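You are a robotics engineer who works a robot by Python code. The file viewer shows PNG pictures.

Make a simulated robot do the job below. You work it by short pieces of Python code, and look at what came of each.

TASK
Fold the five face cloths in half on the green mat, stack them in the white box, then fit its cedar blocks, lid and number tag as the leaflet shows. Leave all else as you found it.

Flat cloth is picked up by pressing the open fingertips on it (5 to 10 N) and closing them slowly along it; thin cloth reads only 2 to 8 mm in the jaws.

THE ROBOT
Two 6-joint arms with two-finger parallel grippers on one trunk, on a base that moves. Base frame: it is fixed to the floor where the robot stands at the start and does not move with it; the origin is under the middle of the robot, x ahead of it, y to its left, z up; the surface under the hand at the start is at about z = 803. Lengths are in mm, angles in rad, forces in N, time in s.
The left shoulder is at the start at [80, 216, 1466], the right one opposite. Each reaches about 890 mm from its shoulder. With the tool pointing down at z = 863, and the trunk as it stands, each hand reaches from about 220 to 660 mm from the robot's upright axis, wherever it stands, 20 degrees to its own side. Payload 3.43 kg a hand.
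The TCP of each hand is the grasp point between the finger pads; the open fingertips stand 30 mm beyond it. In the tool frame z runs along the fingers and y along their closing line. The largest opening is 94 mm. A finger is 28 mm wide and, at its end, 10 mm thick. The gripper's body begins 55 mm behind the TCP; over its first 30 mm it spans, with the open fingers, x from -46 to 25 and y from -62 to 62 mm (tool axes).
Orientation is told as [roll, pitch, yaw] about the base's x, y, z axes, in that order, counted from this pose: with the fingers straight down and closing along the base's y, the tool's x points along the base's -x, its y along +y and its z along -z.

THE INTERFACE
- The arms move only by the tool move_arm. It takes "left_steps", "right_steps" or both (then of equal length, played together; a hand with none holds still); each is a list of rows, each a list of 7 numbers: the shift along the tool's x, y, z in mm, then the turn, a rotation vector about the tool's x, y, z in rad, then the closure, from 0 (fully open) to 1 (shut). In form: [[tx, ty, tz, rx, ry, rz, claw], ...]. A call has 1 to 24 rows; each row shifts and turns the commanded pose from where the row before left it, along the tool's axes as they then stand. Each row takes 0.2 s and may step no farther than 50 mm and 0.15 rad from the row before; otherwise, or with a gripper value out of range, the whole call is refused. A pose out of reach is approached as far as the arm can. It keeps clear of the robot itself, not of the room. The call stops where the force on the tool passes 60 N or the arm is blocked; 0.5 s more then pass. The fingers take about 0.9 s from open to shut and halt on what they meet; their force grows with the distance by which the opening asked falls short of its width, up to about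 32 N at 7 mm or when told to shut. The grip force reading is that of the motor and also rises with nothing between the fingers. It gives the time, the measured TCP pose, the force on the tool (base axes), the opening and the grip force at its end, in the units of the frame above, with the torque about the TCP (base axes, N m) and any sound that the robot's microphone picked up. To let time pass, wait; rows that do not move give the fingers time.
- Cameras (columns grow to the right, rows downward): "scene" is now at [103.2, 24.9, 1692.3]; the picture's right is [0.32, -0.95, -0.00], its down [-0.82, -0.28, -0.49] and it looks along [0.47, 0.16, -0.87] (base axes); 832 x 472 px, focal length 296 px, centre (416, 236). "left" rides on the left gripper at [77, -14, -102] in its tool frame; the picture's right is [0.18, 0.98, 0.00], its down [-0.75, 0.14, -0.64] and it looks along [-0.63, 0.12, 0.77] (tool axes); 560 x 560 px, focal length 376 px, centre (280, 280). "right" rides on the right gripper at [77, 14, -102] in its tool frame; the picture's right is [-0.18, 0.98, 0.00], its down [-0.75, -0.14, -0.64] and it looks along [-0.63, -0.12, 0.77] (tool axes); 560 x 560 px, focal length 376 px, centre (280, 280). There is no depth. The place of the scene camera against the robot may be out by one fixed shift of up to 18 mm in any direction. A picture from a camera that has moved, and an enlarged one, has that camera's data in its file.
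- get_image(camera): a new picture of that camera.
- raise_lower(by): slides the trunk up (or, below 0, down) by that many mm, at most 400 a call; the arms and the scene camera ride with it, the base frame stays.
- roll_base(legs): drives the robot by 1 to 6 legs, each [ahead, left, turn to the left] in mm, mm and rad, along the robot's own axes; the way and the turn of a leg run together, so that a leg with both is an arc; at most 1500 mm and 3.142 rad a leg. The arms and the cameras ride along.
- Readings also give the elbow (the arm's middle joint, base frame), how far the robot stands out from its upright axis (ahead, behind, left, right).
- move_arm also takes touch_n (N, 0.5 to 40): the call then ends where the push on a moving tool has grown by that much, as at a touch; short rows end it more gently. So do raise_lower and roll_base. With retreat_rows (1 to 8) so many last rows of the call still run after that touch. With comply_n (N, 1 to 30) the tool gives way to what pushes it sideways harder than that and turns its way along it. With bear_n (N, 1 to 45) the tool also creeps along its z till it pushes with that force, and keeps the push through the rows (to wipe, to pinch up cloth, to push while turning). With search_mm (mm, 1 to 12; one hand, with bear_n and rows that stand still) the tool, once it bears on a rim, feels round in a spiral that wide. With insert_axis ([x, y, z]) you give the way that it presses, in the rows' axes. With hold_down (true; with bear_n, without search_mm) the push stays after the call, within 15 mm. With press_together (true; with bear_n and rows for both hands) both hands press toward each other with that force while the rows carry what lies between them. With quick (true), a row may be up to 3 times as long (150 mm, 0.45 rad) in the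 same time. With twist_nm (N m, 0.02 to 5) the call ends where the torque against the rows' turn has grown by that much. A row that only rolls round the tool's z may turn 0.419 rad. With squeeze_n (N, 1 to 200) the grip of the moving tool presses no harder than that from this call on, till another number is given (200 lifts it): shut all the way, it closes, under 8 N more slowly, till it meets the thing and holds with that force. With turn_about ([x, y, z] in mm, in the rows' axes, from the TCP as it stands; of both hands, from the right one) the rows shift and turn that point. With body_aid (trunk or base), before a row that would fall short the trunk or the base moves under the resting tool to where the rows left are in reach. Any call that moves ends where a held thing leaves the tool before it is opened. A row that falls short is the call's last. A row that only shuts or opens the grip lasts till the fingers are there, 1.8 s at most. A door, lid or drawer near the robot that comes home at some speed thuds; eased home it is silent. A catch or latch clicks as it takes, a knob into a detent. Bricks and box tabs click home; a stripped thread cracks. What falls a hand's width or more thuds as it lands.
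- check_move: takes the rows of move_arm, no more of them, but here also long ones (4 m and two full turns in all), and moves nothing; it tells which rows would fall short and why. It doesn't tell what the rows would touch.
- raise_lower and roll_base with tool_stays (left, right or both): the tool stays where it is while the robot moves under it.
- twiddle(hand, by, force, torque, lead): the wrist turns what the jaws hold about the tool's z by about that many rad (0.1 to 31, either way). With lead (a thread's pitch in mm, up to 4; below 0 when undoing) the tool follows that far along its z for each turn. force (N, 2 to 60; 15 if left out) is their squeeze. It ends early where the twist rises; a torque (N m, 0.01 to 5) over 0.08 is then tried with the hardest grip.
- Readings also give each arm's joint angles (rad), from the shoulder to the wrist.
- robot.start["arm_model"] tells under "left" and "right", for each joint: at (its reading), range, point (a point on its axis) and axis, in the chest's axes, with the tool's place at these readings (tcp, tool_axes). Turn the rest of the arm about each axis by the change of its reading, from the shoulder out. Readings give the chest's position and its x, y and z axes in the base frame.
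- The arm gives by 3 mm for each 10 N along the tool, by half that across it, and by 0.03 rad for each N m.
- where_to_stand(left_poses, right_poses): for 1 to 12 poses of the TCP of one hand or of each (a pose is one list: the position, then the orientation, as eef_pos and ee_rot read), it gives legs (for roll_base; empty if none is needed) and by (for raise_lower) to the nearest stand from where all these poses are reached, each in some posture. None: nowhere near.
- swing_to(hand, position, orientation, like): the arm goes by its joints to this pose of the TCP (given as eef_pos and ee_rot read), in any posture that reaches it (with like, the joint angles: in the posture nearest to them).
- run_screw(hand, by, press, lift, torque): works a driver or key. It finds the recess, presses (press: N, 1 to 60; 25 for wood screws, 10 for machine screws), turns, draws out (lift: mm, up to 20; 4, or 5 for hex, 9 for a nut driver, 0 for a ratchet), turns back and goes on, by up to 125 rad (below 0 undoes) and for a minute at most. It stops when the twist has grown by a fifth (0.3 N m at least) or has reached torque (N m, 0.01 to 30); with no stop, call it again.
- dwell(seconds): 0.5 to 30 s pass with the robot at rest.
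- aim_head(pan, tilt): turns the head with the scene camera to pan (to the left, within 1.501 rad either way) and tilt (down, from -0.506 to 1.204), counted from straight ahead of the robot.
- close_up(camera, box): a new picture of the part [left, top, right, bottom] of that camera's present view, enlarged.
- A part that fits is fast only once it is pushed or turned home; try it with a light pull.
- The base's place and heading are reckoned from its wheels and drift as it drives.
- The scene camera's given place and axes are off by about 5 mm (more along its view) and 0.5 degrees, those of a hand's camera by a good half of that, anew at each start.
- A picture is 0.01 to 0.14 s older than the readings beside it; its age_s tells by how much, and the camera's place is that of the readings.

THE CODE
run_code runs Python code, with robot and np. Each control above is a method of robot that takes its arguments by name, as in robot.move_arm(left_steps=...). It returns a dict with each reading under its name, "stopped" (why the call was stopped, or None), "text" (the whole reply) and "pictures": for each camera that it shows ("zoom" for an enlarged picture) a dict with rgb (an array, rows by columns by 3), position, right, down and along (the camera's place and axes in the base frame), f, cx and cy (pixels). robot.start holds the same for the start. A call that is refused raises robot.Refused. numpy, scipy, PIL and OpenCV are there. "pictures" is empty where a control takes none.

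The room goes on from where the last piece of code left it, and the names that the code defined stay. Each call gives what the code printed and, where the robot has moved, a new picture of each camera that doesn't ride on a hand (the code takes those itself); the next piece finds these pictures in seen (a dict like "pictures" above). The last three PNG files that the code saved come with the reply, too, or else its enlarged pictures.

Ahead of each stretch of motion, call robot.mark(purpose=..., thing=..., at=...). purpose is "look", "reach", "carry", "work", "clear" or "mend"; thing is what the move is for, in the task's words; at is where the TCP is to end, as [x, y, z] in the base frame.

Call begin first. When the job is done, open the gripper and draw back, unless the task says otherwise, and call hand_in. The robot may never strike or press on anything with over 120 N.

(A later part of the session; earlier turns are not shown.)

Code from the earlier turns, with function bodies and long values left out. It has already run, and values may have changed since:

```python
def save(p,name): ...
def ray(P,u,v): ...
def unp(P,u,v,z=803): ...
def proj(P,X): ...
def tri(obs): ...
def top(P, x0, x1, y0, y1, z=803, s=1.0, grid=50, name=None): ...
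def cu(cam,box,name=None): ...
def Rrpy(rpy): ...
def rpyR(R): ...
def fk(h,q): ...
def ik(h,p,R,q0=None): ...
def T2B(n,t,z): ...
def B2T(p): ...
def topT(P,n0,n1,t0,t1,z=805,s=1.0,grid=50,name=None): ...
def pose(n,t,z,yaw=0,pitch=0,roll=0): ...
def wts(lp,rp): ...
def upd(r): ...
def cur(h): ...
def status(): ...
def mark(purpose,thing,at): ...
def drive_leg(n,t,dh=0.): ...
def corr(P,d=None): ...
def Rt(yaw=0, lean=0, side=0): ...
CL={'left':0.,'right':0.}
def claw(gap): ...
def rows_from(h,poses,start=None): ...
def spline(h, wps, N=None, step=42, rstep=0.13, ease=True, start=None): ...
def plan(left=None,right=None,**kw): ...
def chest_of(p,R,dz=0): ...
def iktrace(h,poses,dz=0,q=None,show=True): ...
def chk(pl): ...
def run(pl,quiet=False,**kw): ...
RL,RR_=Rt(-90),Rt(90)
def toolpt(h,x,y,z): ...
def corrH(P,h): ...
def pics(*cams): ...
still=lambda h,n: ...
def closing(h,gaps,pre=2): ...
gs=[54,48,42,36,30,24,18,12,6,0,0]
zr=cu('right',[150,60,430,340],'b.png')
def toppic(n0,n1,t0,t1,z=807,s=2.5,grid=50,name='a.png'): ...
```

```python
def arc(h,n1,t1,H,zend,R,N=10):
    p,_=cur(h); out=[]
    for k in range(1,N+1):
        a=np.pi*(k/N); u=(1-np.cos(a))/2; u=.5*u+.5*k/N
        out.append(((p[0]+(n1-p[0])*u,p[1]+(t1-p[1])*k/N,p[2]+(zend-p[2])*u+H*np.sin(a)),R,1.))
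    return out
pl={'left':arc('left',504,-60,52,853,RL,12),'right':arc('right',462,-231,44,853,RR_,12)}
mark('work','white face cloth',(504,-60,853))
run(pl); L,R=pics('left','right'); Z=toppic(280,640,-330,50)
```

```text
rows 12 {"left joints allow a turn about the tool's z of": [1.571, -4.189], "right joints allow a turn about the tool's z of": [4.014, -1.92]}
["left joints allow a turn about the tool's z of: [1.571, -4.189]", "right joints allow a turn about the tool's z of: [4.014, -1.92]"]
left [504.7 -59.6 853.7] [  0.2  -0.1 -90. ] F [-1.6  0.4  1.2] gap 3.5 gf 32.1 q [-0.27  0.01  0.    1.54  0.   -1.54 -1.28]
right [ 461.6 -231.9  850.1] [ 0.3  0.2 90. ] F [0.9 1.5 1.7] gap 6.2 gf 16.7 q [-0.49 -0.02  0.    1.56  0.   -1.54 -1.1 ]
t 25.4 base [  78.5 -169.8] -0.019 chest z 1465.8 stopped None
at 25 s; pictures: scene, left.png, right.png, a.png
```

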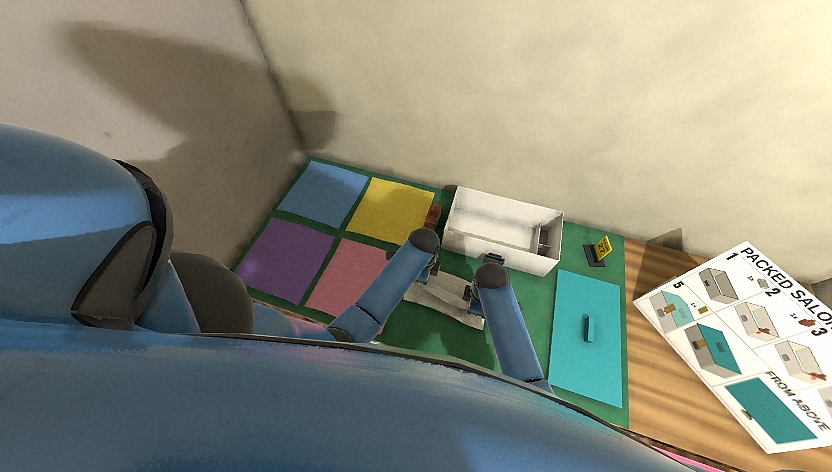

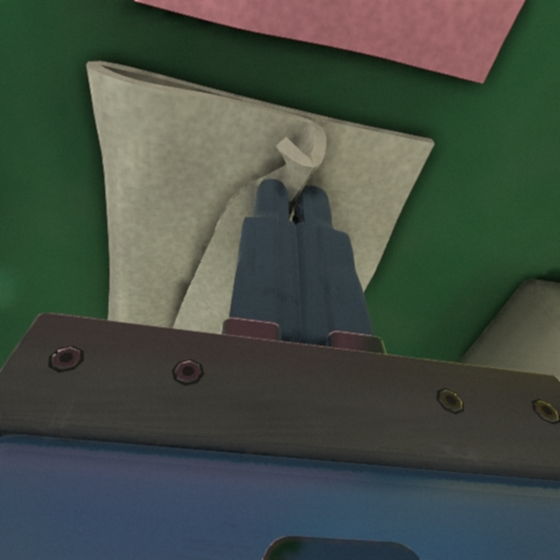

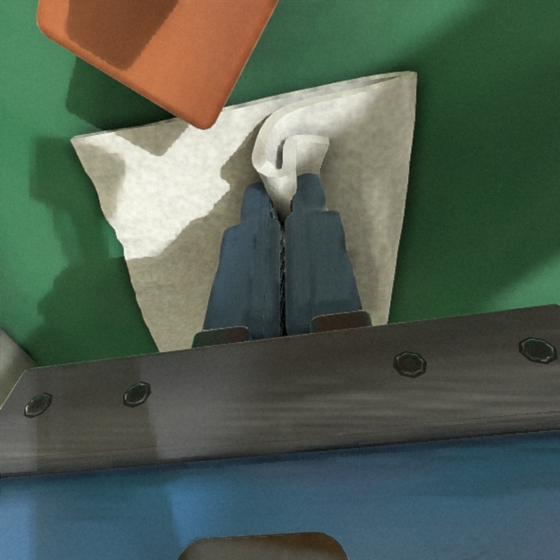

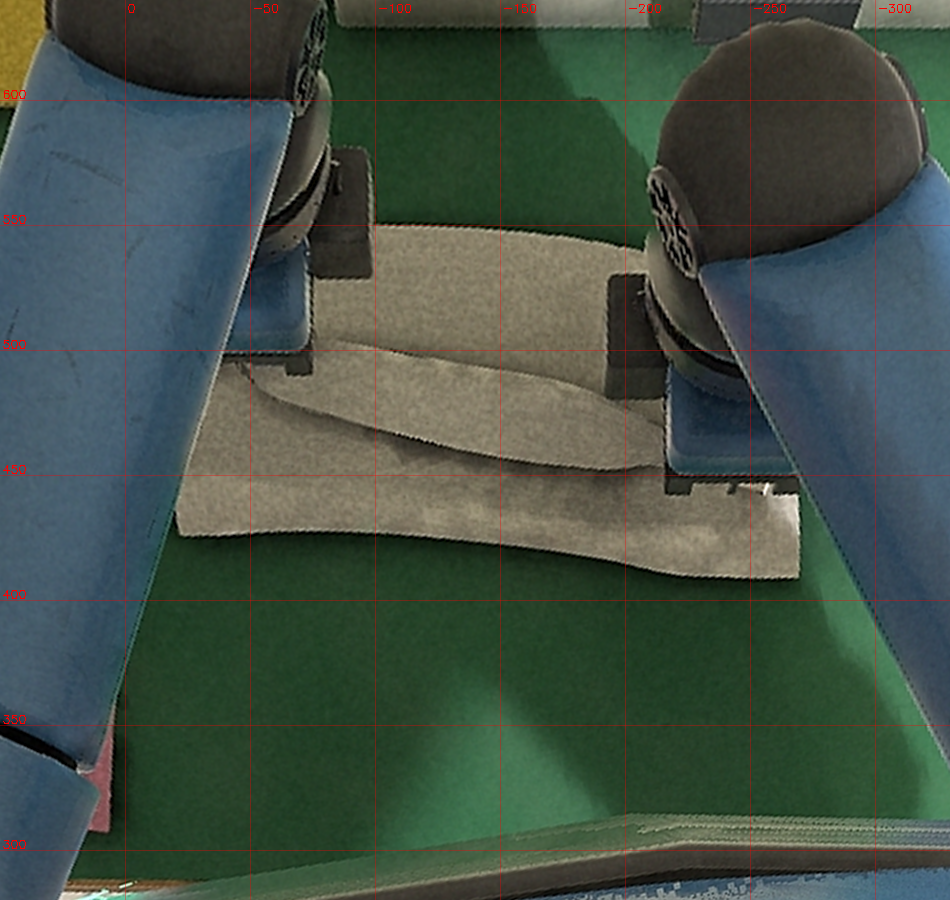

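```python
zl=cu('left',[70,30,350,230],'a.png'); zr=cu('right',[220,40,440,260],'b.png')
for h,t,zt in(('left',-57,1048),('right',-232,1020)):
    y=-90 if h=='left' else 90
    iktrace(h,[((470,t,950),Rt(y,5)),((410,t,zt),Rt(y,12)),((480,t,zt-55),Rt(y,8)),((560,t,zt-135),Rt(y,0))])
```

```text
left [470 -57 950] err 0.0 [-0.31 -0.13  1.98 -0.03 -1.77 -1.24] elbow [ 154.   47. 1102.] wrist [ 452.  -57. 1154.]
left [ 410  -57 1048] err 0.0 [-0.44 -0.26  2.41 -0.1  -1.96 -1.16] elbow [ 111.   70. 1106.] wrist [ 367.  -57. 1249.]
left [480 -57 993] err 0.0 [-0.32 -0.1   2.09 -0.05 -1.85 -1.25] elbow [ 163.   44. 1102.] wrist [ 451.  -57. 1196.]
left [560 -57 913] err 0.0 [-0.23  0.15  1.56 -0.   -1.7  -1.32] elbow [ 250.   22. 1113.] wrist [ 560.  -57. 1118.]
right [ 470 -232  950] err 0.0 [-0.5  -0.04  1.89 -0.04 -1.77 -1.1 ] elbow [ 172. -378. 1102.] wrist [ 452. -232. 1154.]
right [ 410 -232 1020] err 0.0 [-0.65 -0.19  2.26 -0.13 -1.89 -0.99] elbow [ 127. -407. 1103.] wrist [ 367. -232. 1221.]
right [ 480 -232  965] err 0.0 [-0.5  -0.04  1.93 -0.07 -1.77 -1.11] elbow [ 174. -377. 1102.] wrist [ 451. -232. 1168.]
right [ 560 -232  885] err 0.0 [-0.39  0.22  1.37  0.   -1.59 -1.21] elbow [ 263. -346. 1121.] wrist [ 560. -232. 1090.]
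at 25 s; pictures: a.png, b.png
```

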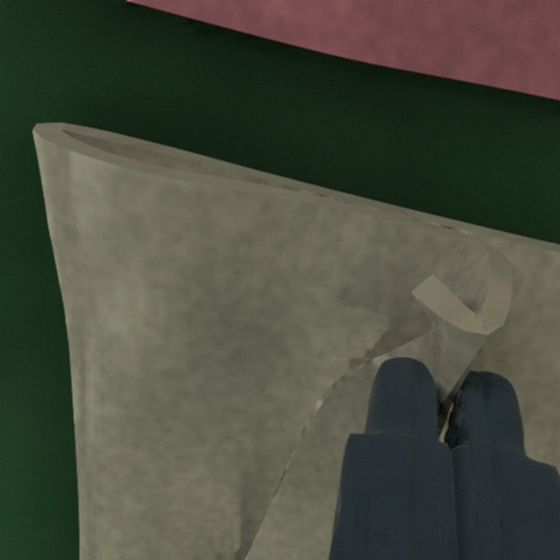

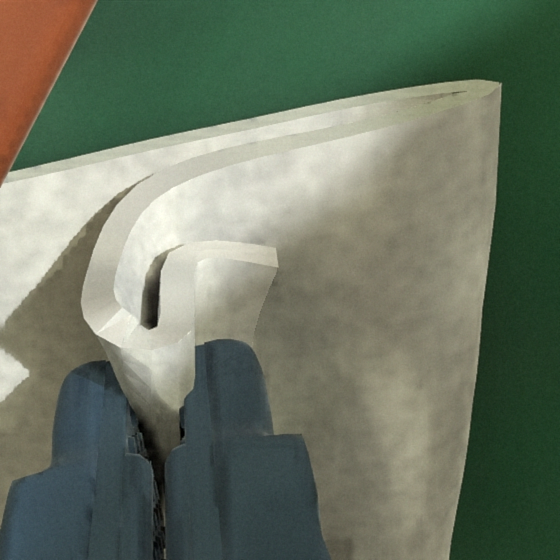

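```python
pl=plan(left=[((485,-59,940),Rt(-90,4)),((412,-58,1049),Rt(-90,12))],right=[((465,-232,925),Rt(90,4)),((412,-232,1023),Rt(90,12))],step=30)
chk(pl)
mark('work','white face cloth',(412,-58,1049))
run(pl); L,R=pics('left','right'); cu('scene',[370,230,580,350],'a.png');
```

```text
every row is in reach
rows 9 {"left joints allow a turn about the tool's z of": [1.745, -4.014], "right joints allow a turn about the tool's z of": [4.014, -1.92]}
["left joints allow a turn about the tool's z of: [1.745, -4.014]", "right joints allow a turn about the tool's z of: [4.014, -1.92]"]
left [ 411.3  -57.4 1049.5] [ 11.7  -0.1 -89.8] F [ 0.1 -0.5 -0.8] gap 3.3 gf 31.8 q [-0.43 -0.25  0.    2.41 -0.09 -1.97 -1.16]
right [ 410.4 -231.8 1021.9] [-12.1   0.2  90.2] F [ 2.2  0.4 -0.9] gap 5.3 gf 32.3 q [-0.65 -0.19  0.    2.26 -0.13 -1.9  -1.  ]
t 27.7 base [  78.5 -169.8] -0.019 chest z 1465.7 stopped None
at 29 s; pictures: scene, left.png, right.png, a.png
```

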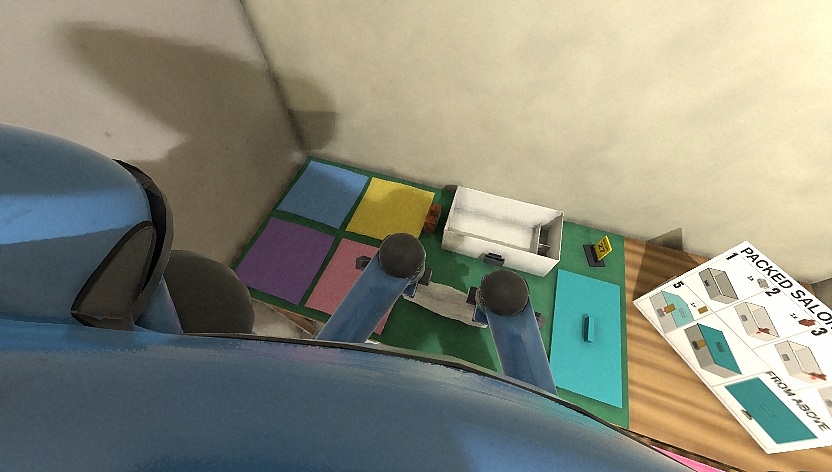

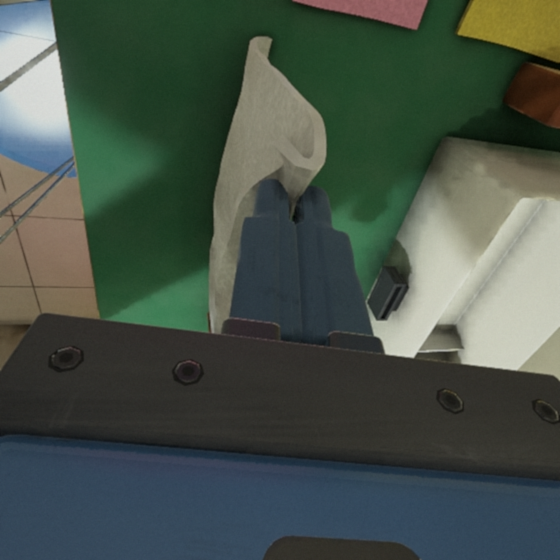

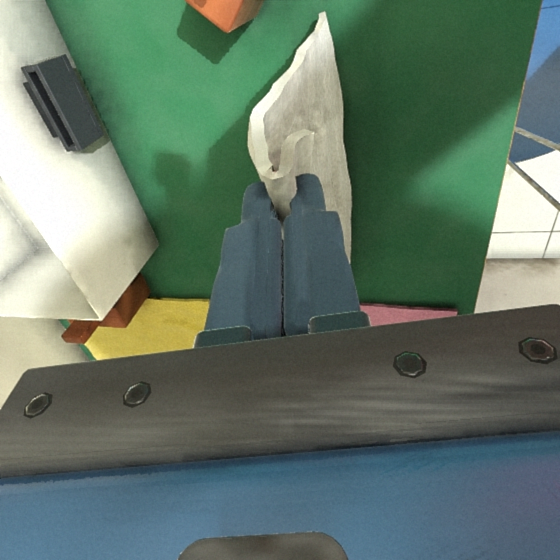

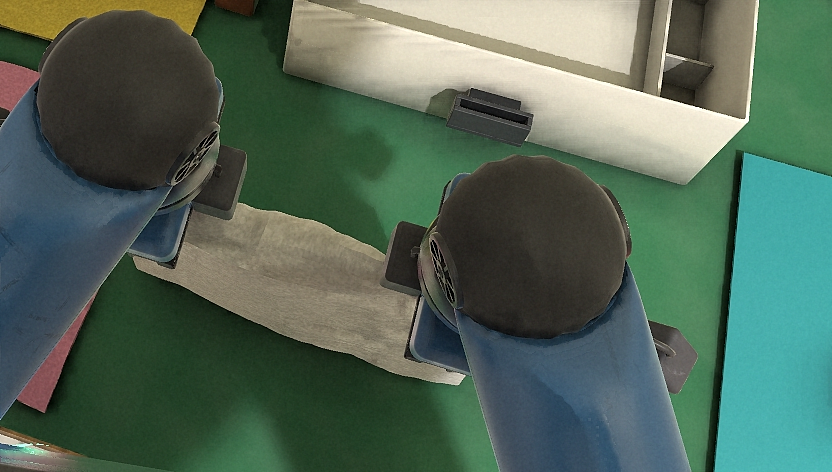

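```python
Z=corr(cu('scene',[370,230,580,350]))
for o in([(L,252,39),(Z,134,266)],[(R,324,13),(Z,461,385)]):
    X,e=tri(o); print(B2T(X),e)
for u,v in[(200,296),(260,323),(340,352),(400,375)]: print(B2T(unp(Z,u,v,812)))
```

```text
[425.29 -24.11 831.5 ] [array([-1.8, -1.4]), array([ 1.2, -1.5])]
[ 420.2  -279.23  804.77] [array([ 0.9, -0.9]), array([-0.4, -1. ])]
[422.62 -76.33 812.  ]
[ 416.63 -125.52  812.  ]
[ 413.87 -188.13  812.  ]
[ 410.96 -234.28  812.  ]
at 29 s; pictures: 098_zoom.png
```

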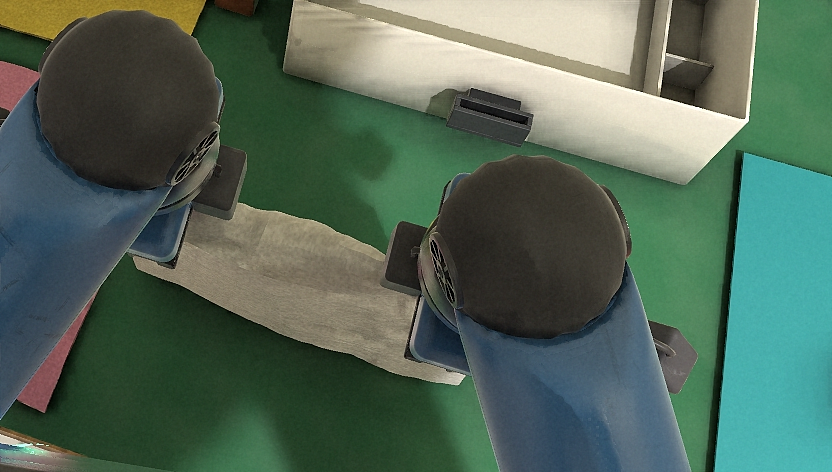

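```python
pl=plan(left=[((436,-53,1034),Rt(-90,11)),((500,-51,972),Rt(-90,6)),((562,-51,910),Rt(-90,0))],right=[((436,-226,1010),Rt(90,11)),((500,-224,948),Rt(90,6)),((562,-224,886),Rt(90,0))],step=22)
run(pl); L,R=pics('left','right'); Z=toppic(280,640,-330,50)
```

```text
rows 11 {"left joints allow a turn about the tool's z of": [1.571, -4.189], "right joints allow a turn about the tool's z of": [4.189, -1.745]}
["left joints allow a turn about the tool's z of: [1.571, -4.189]", "right joints allow a turn about the tool's z of: [4.189, -1.745]"]
left [563.3 -51.3 910. ] [  0.3  -0.1 -90.2] F [-1.6  1.8  0.6] gap 3.3 gf 31.6 q [-0.21  0.15  0.    1.54  0.   -1.69 -1.34]
right [ 562.3 -224.1  886.7] [-0.7  0.  89.8] F [ 1.4 -0.1 -1.1] gap 5.3 gf 31.9 q [-0.4   0.23  0.    1.36 -0.   -1.58 -1.18]
t 31.5 base [  78.5 -169.8] -0.019 chest z 1465.8 stopped None
at 32 s; pictures: scene, left.png, right.png, a.png
```

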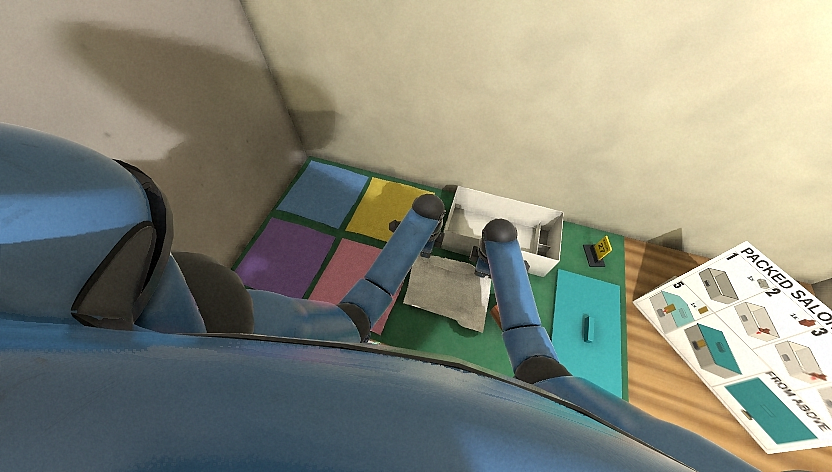

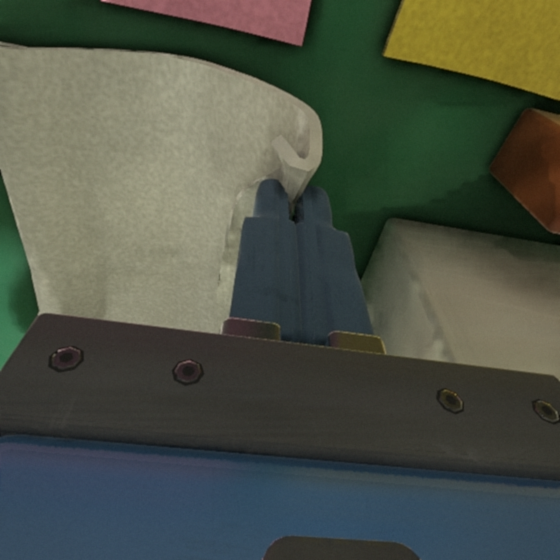

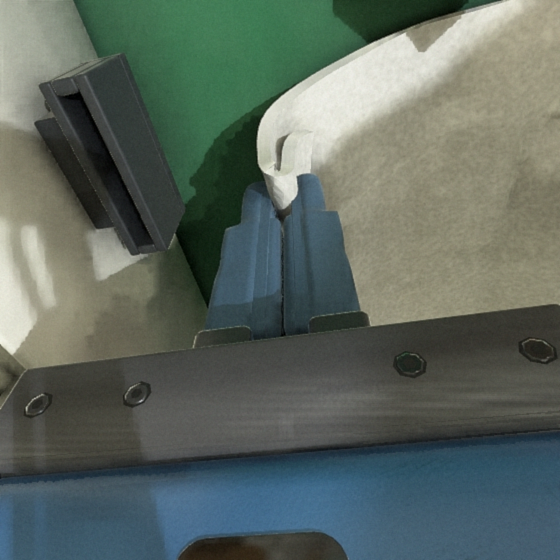

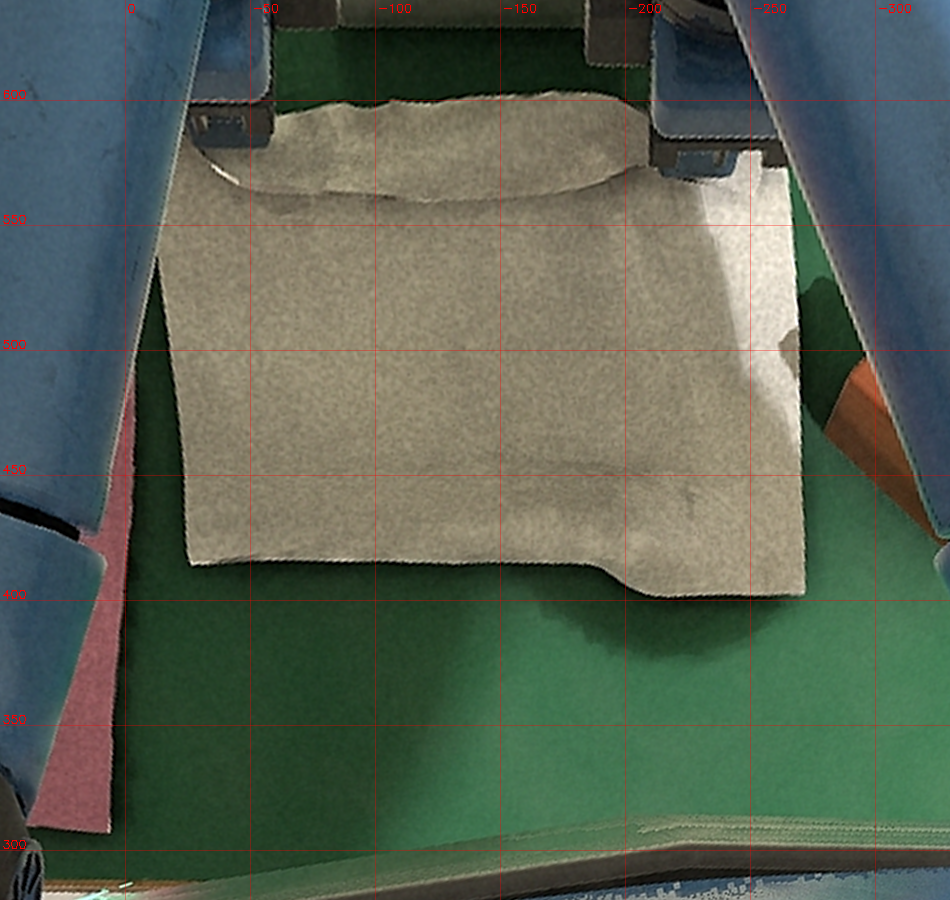

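```python
cu('scene',[396,280,496,340],'a.png'); cu('left',[0,0,200,330],'b.png'); cu('scene',[398,285,448,320],'c.png');
```

```text
at 32 s; pictures: a.png, b.png, c.png
```

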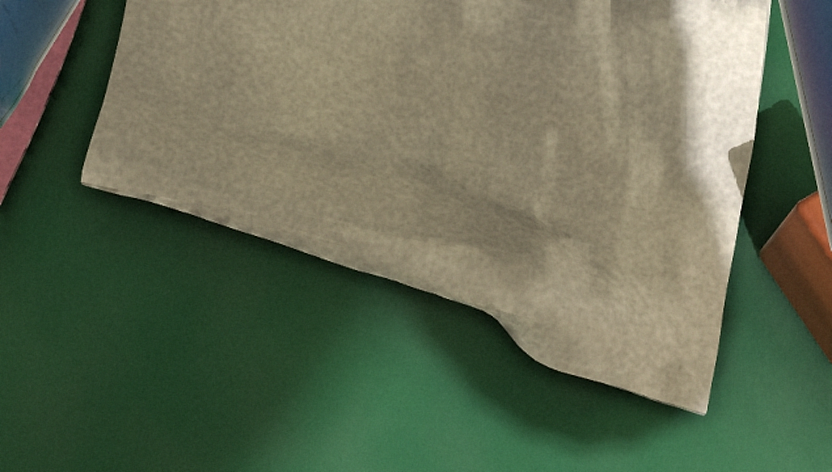

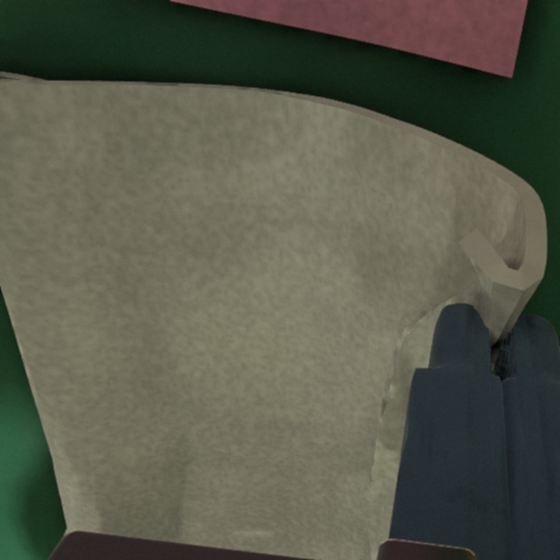

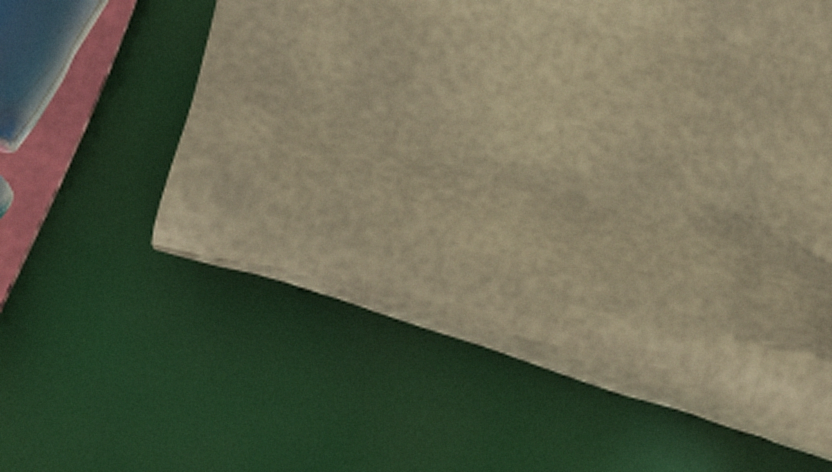

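```python
mark('mend','white face cloth',(572,-51,965))
run(plan(left=[((572,-51,965),RL)],right=[((572,-224,938),RR_)],step=14),quiet=True); status()
Z=toppic(350,620,-300,20,s=3); cu('scene',[396,270,496,330],'b.png'); L,=pics('left')
```

```text
left [572.3 -51.1 964.8] [ -0.2   0.2 -90.2] F [-0.4  2.4  0.2] gap 3.3 gf 31.5 q [-0.21  0.19  0.    1.66 -0.   -1.86 -1.34]
right [ 572.7 -224.2  938.1] [ 0.3 -0.2 90.1] F [ 1.4  1.7 -0.1] gap 5.3 gf 32.1 q [-0.39  0.26  0.    1.48  0.   -1.74 -1.2 ]
t 33.0 base [  78.5 -169.8] -0.019 chest z 1465.7 stopped None
at 33 s; pictures: scene, a.png, b.png, left.png
```

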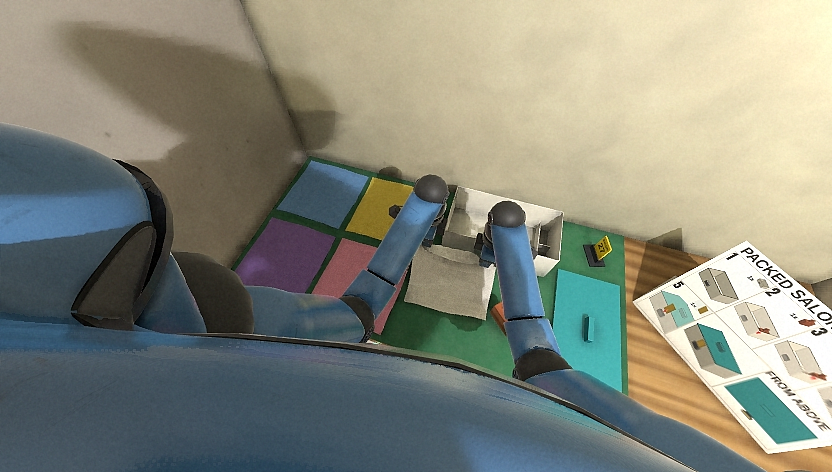

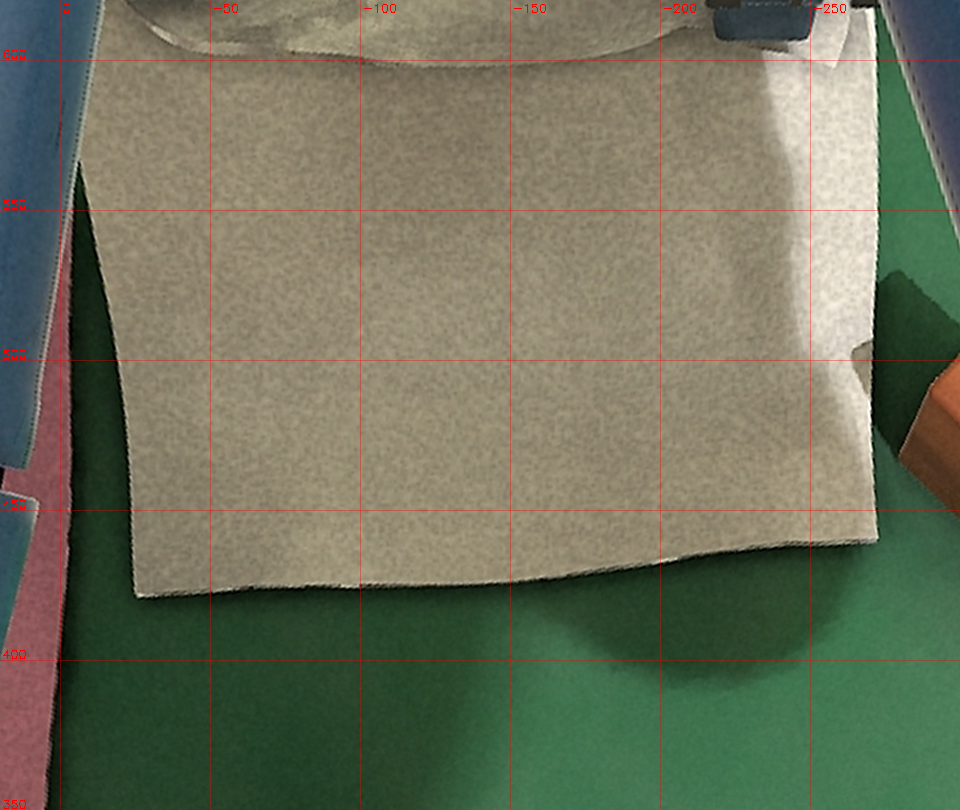

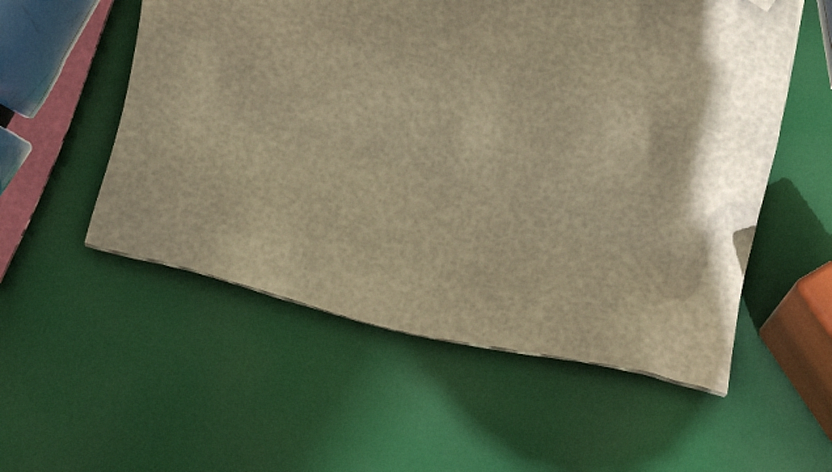

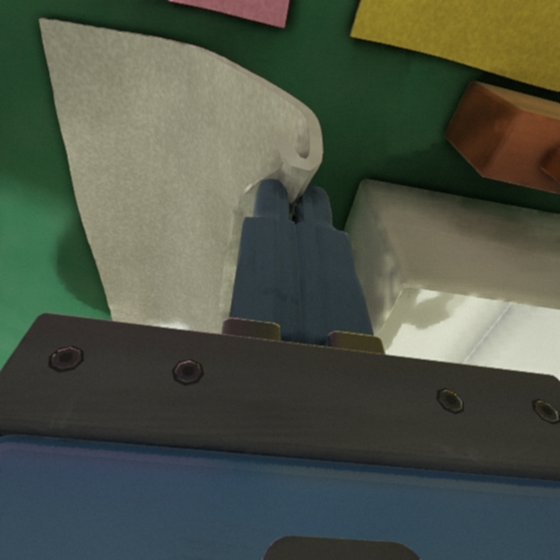

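```python
mark('work','white face cloth',(452,-58,846))
pl=plan(left=[((566,-53,930),RL),((525,-56,915),RL),((485,-58,888),RL),((457,-58,866),RL),((452,-58,848),RL)],
        right=[((574,-226,900),RR_),((545,-229,890),RR_),((518,-231,874),RR_),((497,-231,862),RR_),((493,-231,848),RR_)],step=16)
run(pl,quiet=True); status()
L,R=pics('left','right'); Z=toppic(350,620,-300,20,s=3)
```

```text
left [452.5 -59.3 848.2] [  0.   -0.3 -89.6] F [ 0.2 -0.4  1.9] gap 3.3 gf 31.8 q [-0.32 -0.13  0.    1.66  0.   -1.53 -1.23]
right [ 493.  -230.6  848.5] [ 0.2 -0.2 90.1] F [1.8 2.9 0.9] gap 5.3 gf 31.8 q [-0.45  0.06  0.    1.46  0.   -1.52 -1.14]
t 36.2 base [  78.5 -169.8] -0.019 chest z 1465.8 stopped None
at 36 s; pictures: scene, left.png, right.png, a.png
```

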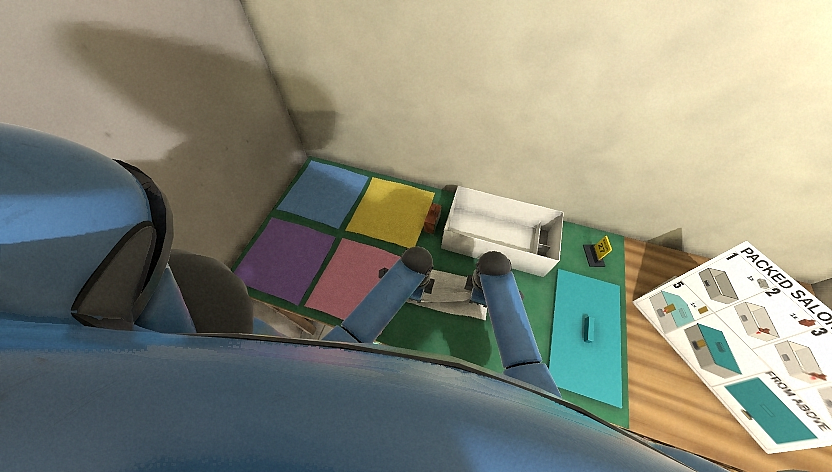

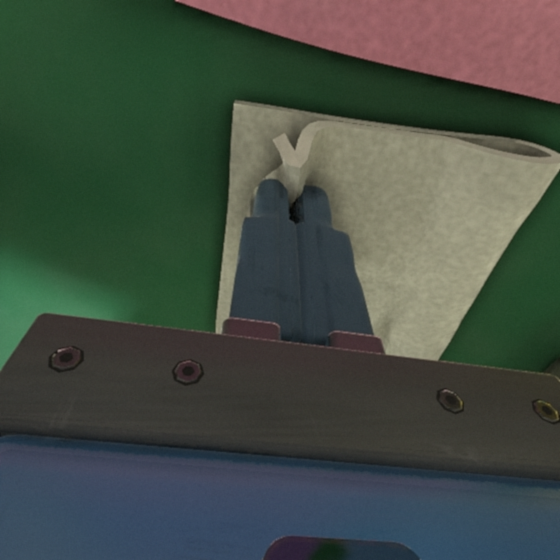

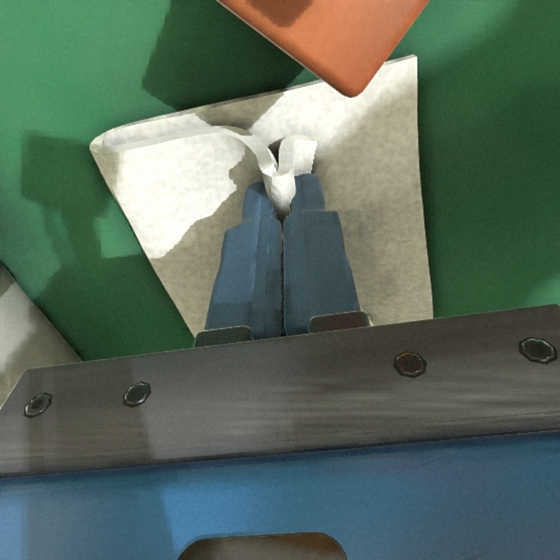

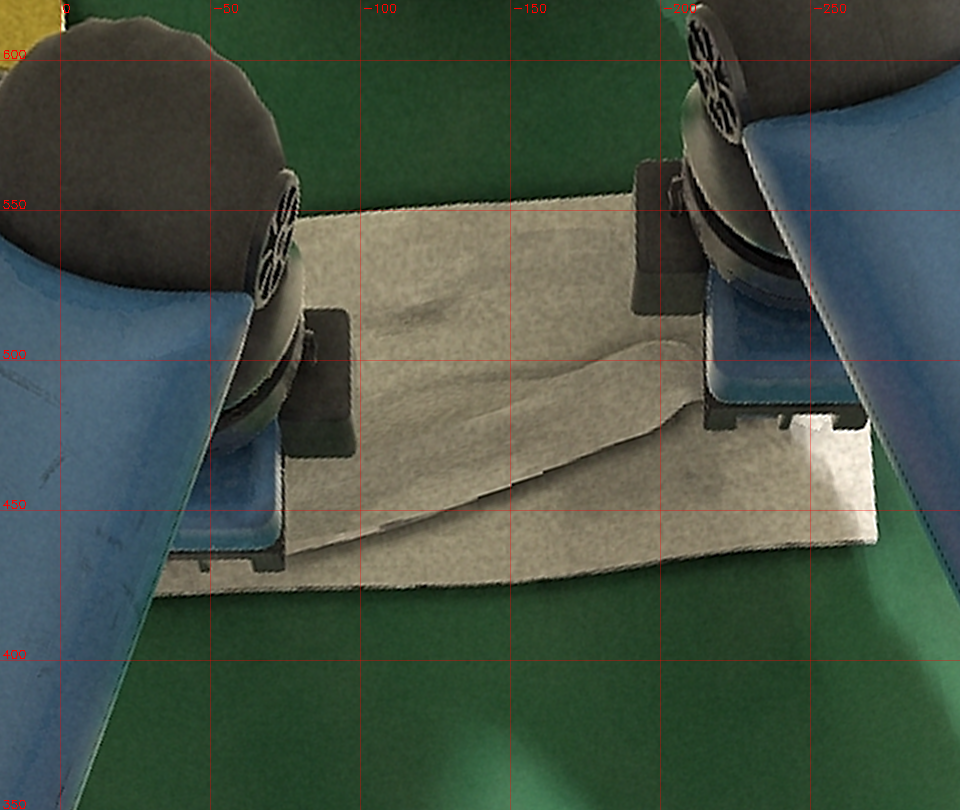

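```python
mark('clear','white face cloth',(442,-59,846))
def opening(h,g1,dn,dz,N=5,g0=4):
    p,R=cur(h); return [((p[0]+dn*k/N,p[1],p[2]+dz*min(1,2*k/N)),R,claw(g0+(g1-g0)*k/N)) for k in range(1,N+1)]
run({'left':opening('left',36,-12,-3),'right':opening('right',56,-22,-3)},quiet=True); status()
L,R=pics('left','right'); Z=toppic(350,620,-300,20,s=3)
```

```text
left [439.9 -58.7 844.3] [  0.1   0.1 -89.6] F [-0.7  1.9  1.3] gap 36.5 gf 0.1 q [-0.34 -0.16  0.    1.68 -0.   -1.52 -1.21]
right [ 470.7 -230.6  846. ] [ 0.  -0.2 90. ] F [2.3 1.6 0.6] gap 56.3 gf 0.0 q [-0.48  0.    0.    1.52  0.   -1.52 -1.11]
t 37.6 base [  78.5 -169.8] -0.019 chest z 1465.8 stopped None
at 38 s; pictures: scene, left.png, right.png, a.png
```

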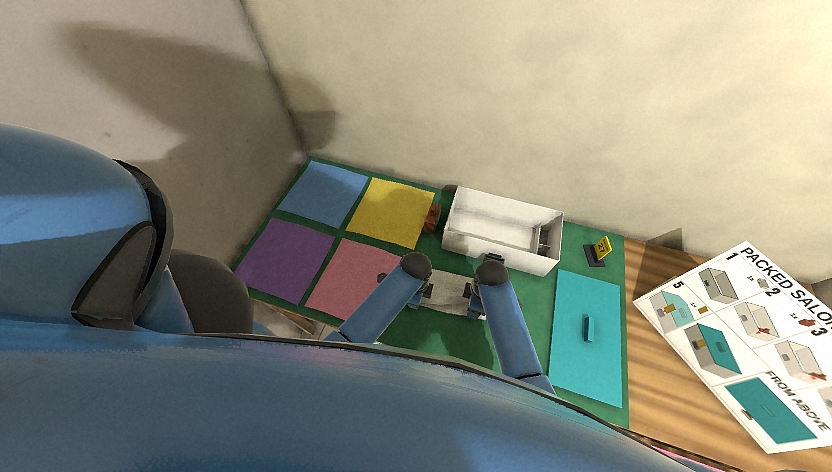

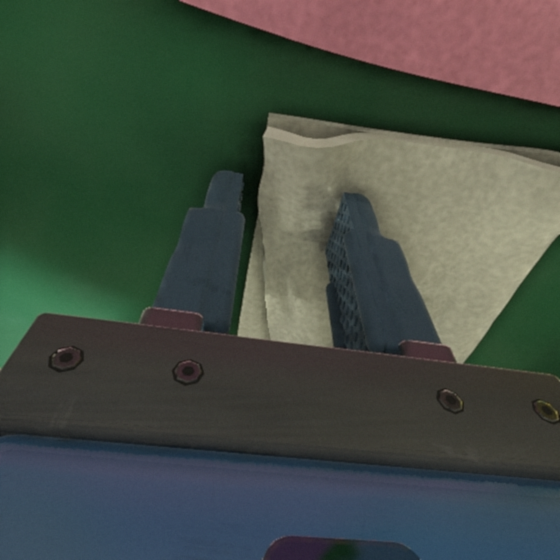

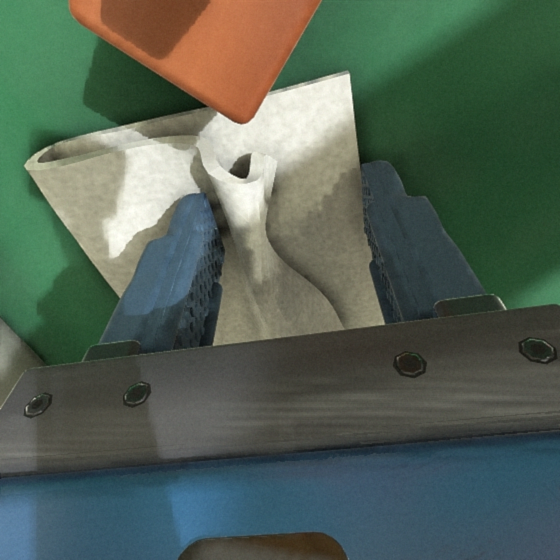

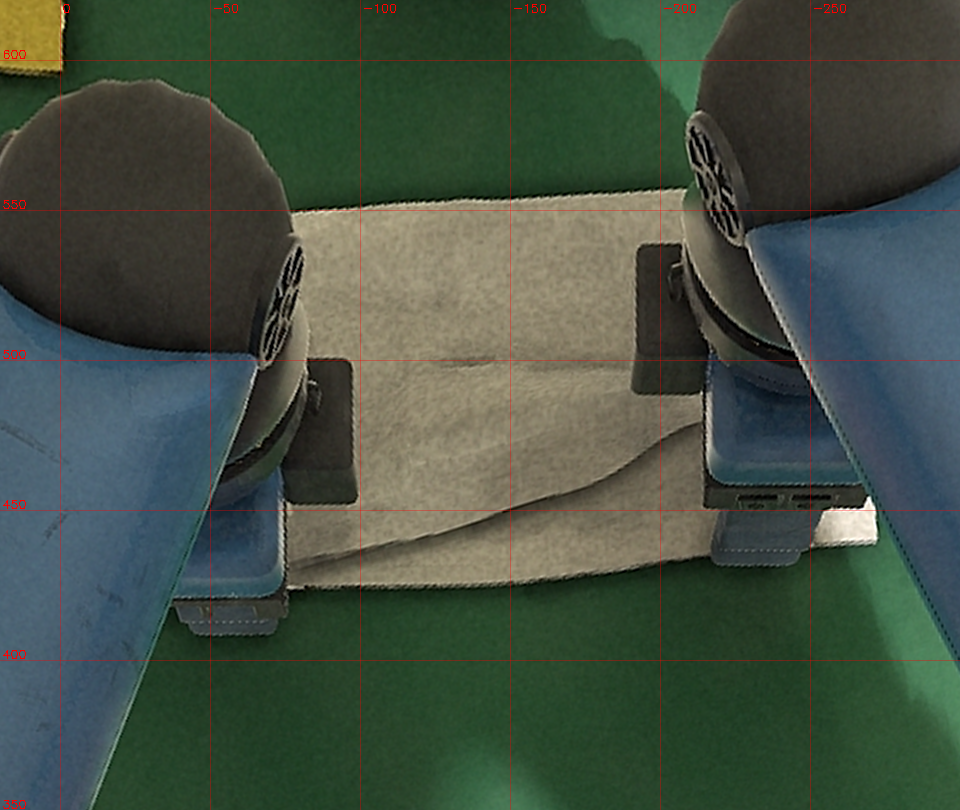

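```python
zr=corrH(cu('right',[170,100,370,340],'b.png'),'right')
for u,v in [(243,152),(220,115),(265,148),(270,240),(345,330)]: print(B2T(unp(R,u,v,811)))
```

```text
[ 482.69 -258.28  811.  ]
[ 487.28 -272.35  811.  ]
[ 474.44 -258.22  811.  ]
[ 480.79 -218.45  811.  ]
[ 453.19 -154.75  811.  ]
at 38 s; pictures: b.png
```

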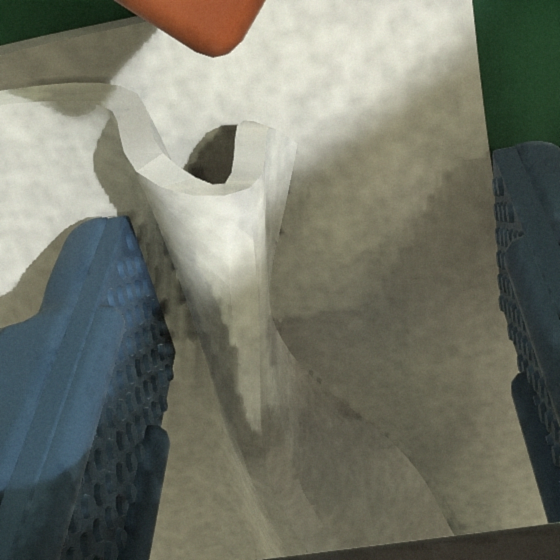

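```python
mark('mend','white face cloth',(528,-239,853))
run(plan(right=[((495,-238,852),RR_),((527,-239,854),RR_)],step=14),quiet=True); status()
zr=corrH(cu('right',[200,60,480,340],'b.png'),'right')
```

```text
left [440.  -58.8 844.2] [  0.1   0.1 -89.6] F [-0.7  1.9  1.3] gap 36.5 gf 0.0 q [-0.34 -0.16  0.    1.68 -0.   -1.52 -1.21]
right [ 526.7 -238.9  853.3] [ 0.3  0.2 90. ] F [-0.1  2.   0.5] gap 56.3 gf 0.2 q [-0.4   0.14  0.    1.38  0.   -1.52 -1.19]
t 39.7 base [  78.5 -169.8] -0.019 chest z 1465.8 stopped None
at 40 s; pictures: scene, b.png
```

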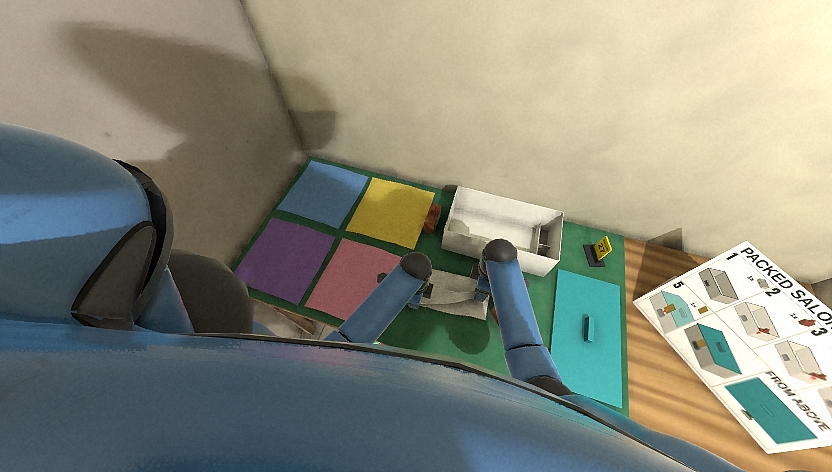

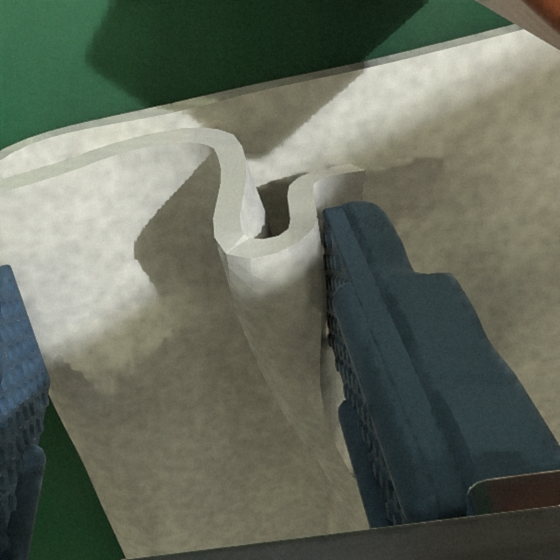

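```python
Rr9=Rt(90,9)
def tcp_for(tip,R,y,z=30,x=0): return np.array(tip,float)-R@np.array([x,y,z])
print(Rr9[:,1])
y=28+2
mark('mend','white face cloth',(470,-241,846))
w=[(tcp_for((499,-239,818),Rt(90,5),y),Rt(90,5)),(tcp_for((498,-239,811),Rr9,y),Rr9)]
a=spline('right',w,step=8,rstep=.06)
b=[(tcp_for((498-48*k/6,-239-3*k/6,810.7),Rr9,y),Rr9,CL['right']) for k in range(1,7)]
run({'right':a+b},quiet=True); status()
R,=pics('right'); Z=toppic(350,620,-300,20,s=3)
```

```text
[-0.99  0.   -0.16]
left [440.  -58.9 844.3] [  0.1   0.1 -89.6] F [-0.8  1.8  1.3] gap 36.5 gf 0.1 q [-0.34 -0.16  0.    1.68 -0.   -1.52 -1.21]
right [ 475.3 -241.8  845.2] [-8.9 -0.1 90. ] F [ 2.4  0.8 -0.1] gap 56.3 gf 0.0 q [-0.49 -0.08  0.    1.6  -0.07 -1.38 -1.1 ]
t 42.2 base [  78.5 -169.8] -0.019 chest z 1465.8 stopped None
at 42 s; pictures: scene, right.png, a.png
```

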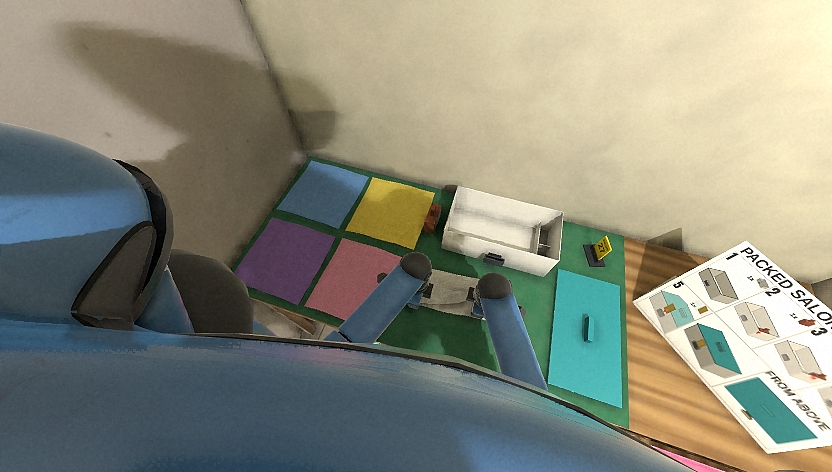

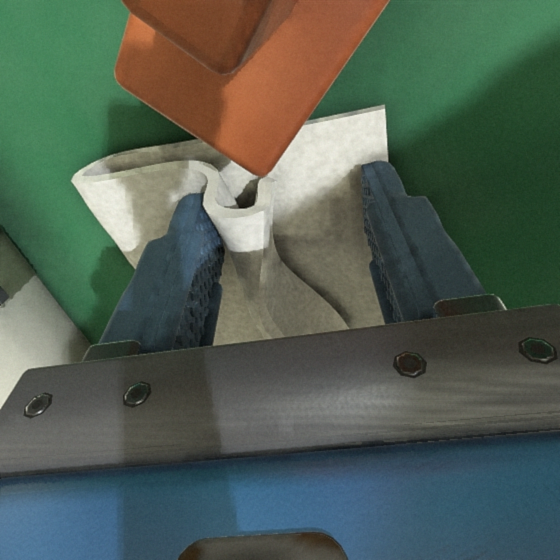

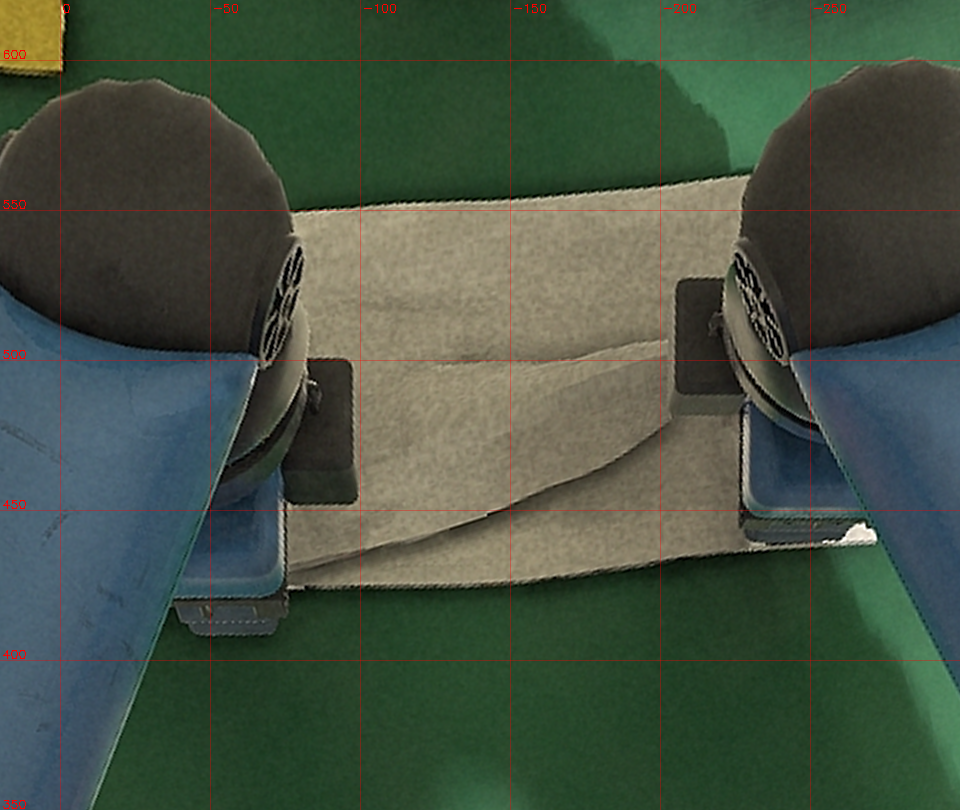

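```python
w=[(tcp_for((470,-241,822),Rr9,y),Rr9),(tcp_for((502,-241,823),Rr9,y),Rr9),(tcp_for((503,-241,812),Rr9,y),Rr9)]
run({'right':spline('right',w,step=12)},quiet=True)
r=upd(robot.move_arm(right_steps=still('right',4),bear_n=4)); status()
zr=corrH(cu('right',[200,60,480,340],'b.png'),'right')
```

```text
left [439.9 -58.8 844.3] [  0.1   0.1 -89.6] F [-0.7  1.8  1.3] gap 36.5 gf 0.0 q [-0.34 -0.16  0.    1.68 -0.   -1.52 -1.21]
right [ 528.4 -241.1  845.3] [-8.8 -0.1 90. ] F [ 1.4 -0.1  3. ] gap 56.1 gf 0.0 q [-0.42  0.06  0.    1.44 -0.06 -1.36 -1.16]
t 45.2 base [  78.5 -169.8] -0.019 chest z 1465.8 stopped None
at 46 s; pictures: scene, b.png
```

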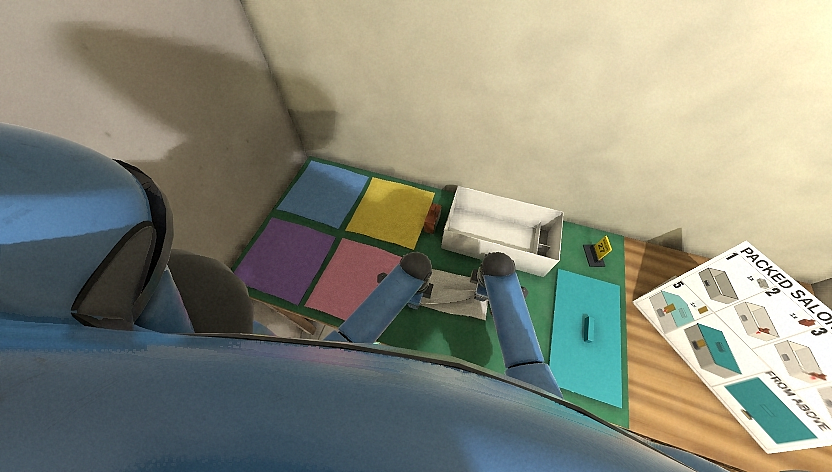

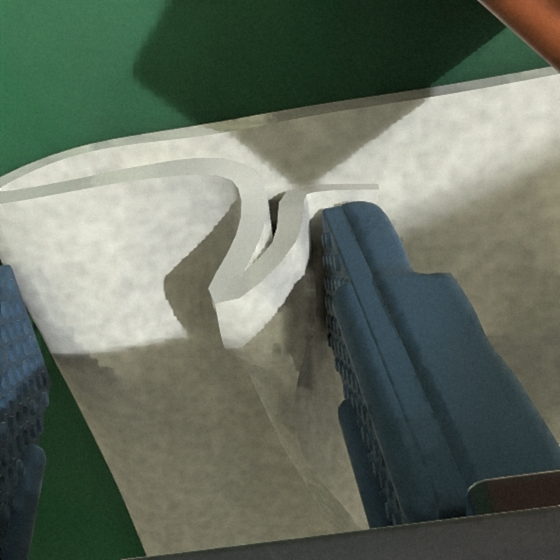

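```python
p,Rc=cur('right')
b=[((p[0]-56*k/8,p[1]-2*k/8,p[2]),Rc,CL['right']) for k in range(1,9)]
run({'right':b},quiet=True,bear_n=4); status()
R,=pics('right'); Z=toppic(350,620,-300,20,s=3)
```

```text
left [440.2 -58.8 844.1] [  0.1   0.1 -89.6] F [-0.7  1.8  1.3] gap 36.5 gf 0.0 q [-0.34 -0.16  0.    1.68 -0.   -1.52 -1.21]
right [ 476.8 -241.7  841.4] [-9.6 -0.2 90. ] F [10.3 -0.4 10. ] gap 54.8 gf 0.1 q [-0.49 -0.08  0.    1.58 -0.07 -1.35 -1.1 ]
t 47.6 base [  78.6 -169.8] -0.019 chest z 1465.8 stopped None
at 48 s; pictures: scene, right.png, a.png
```

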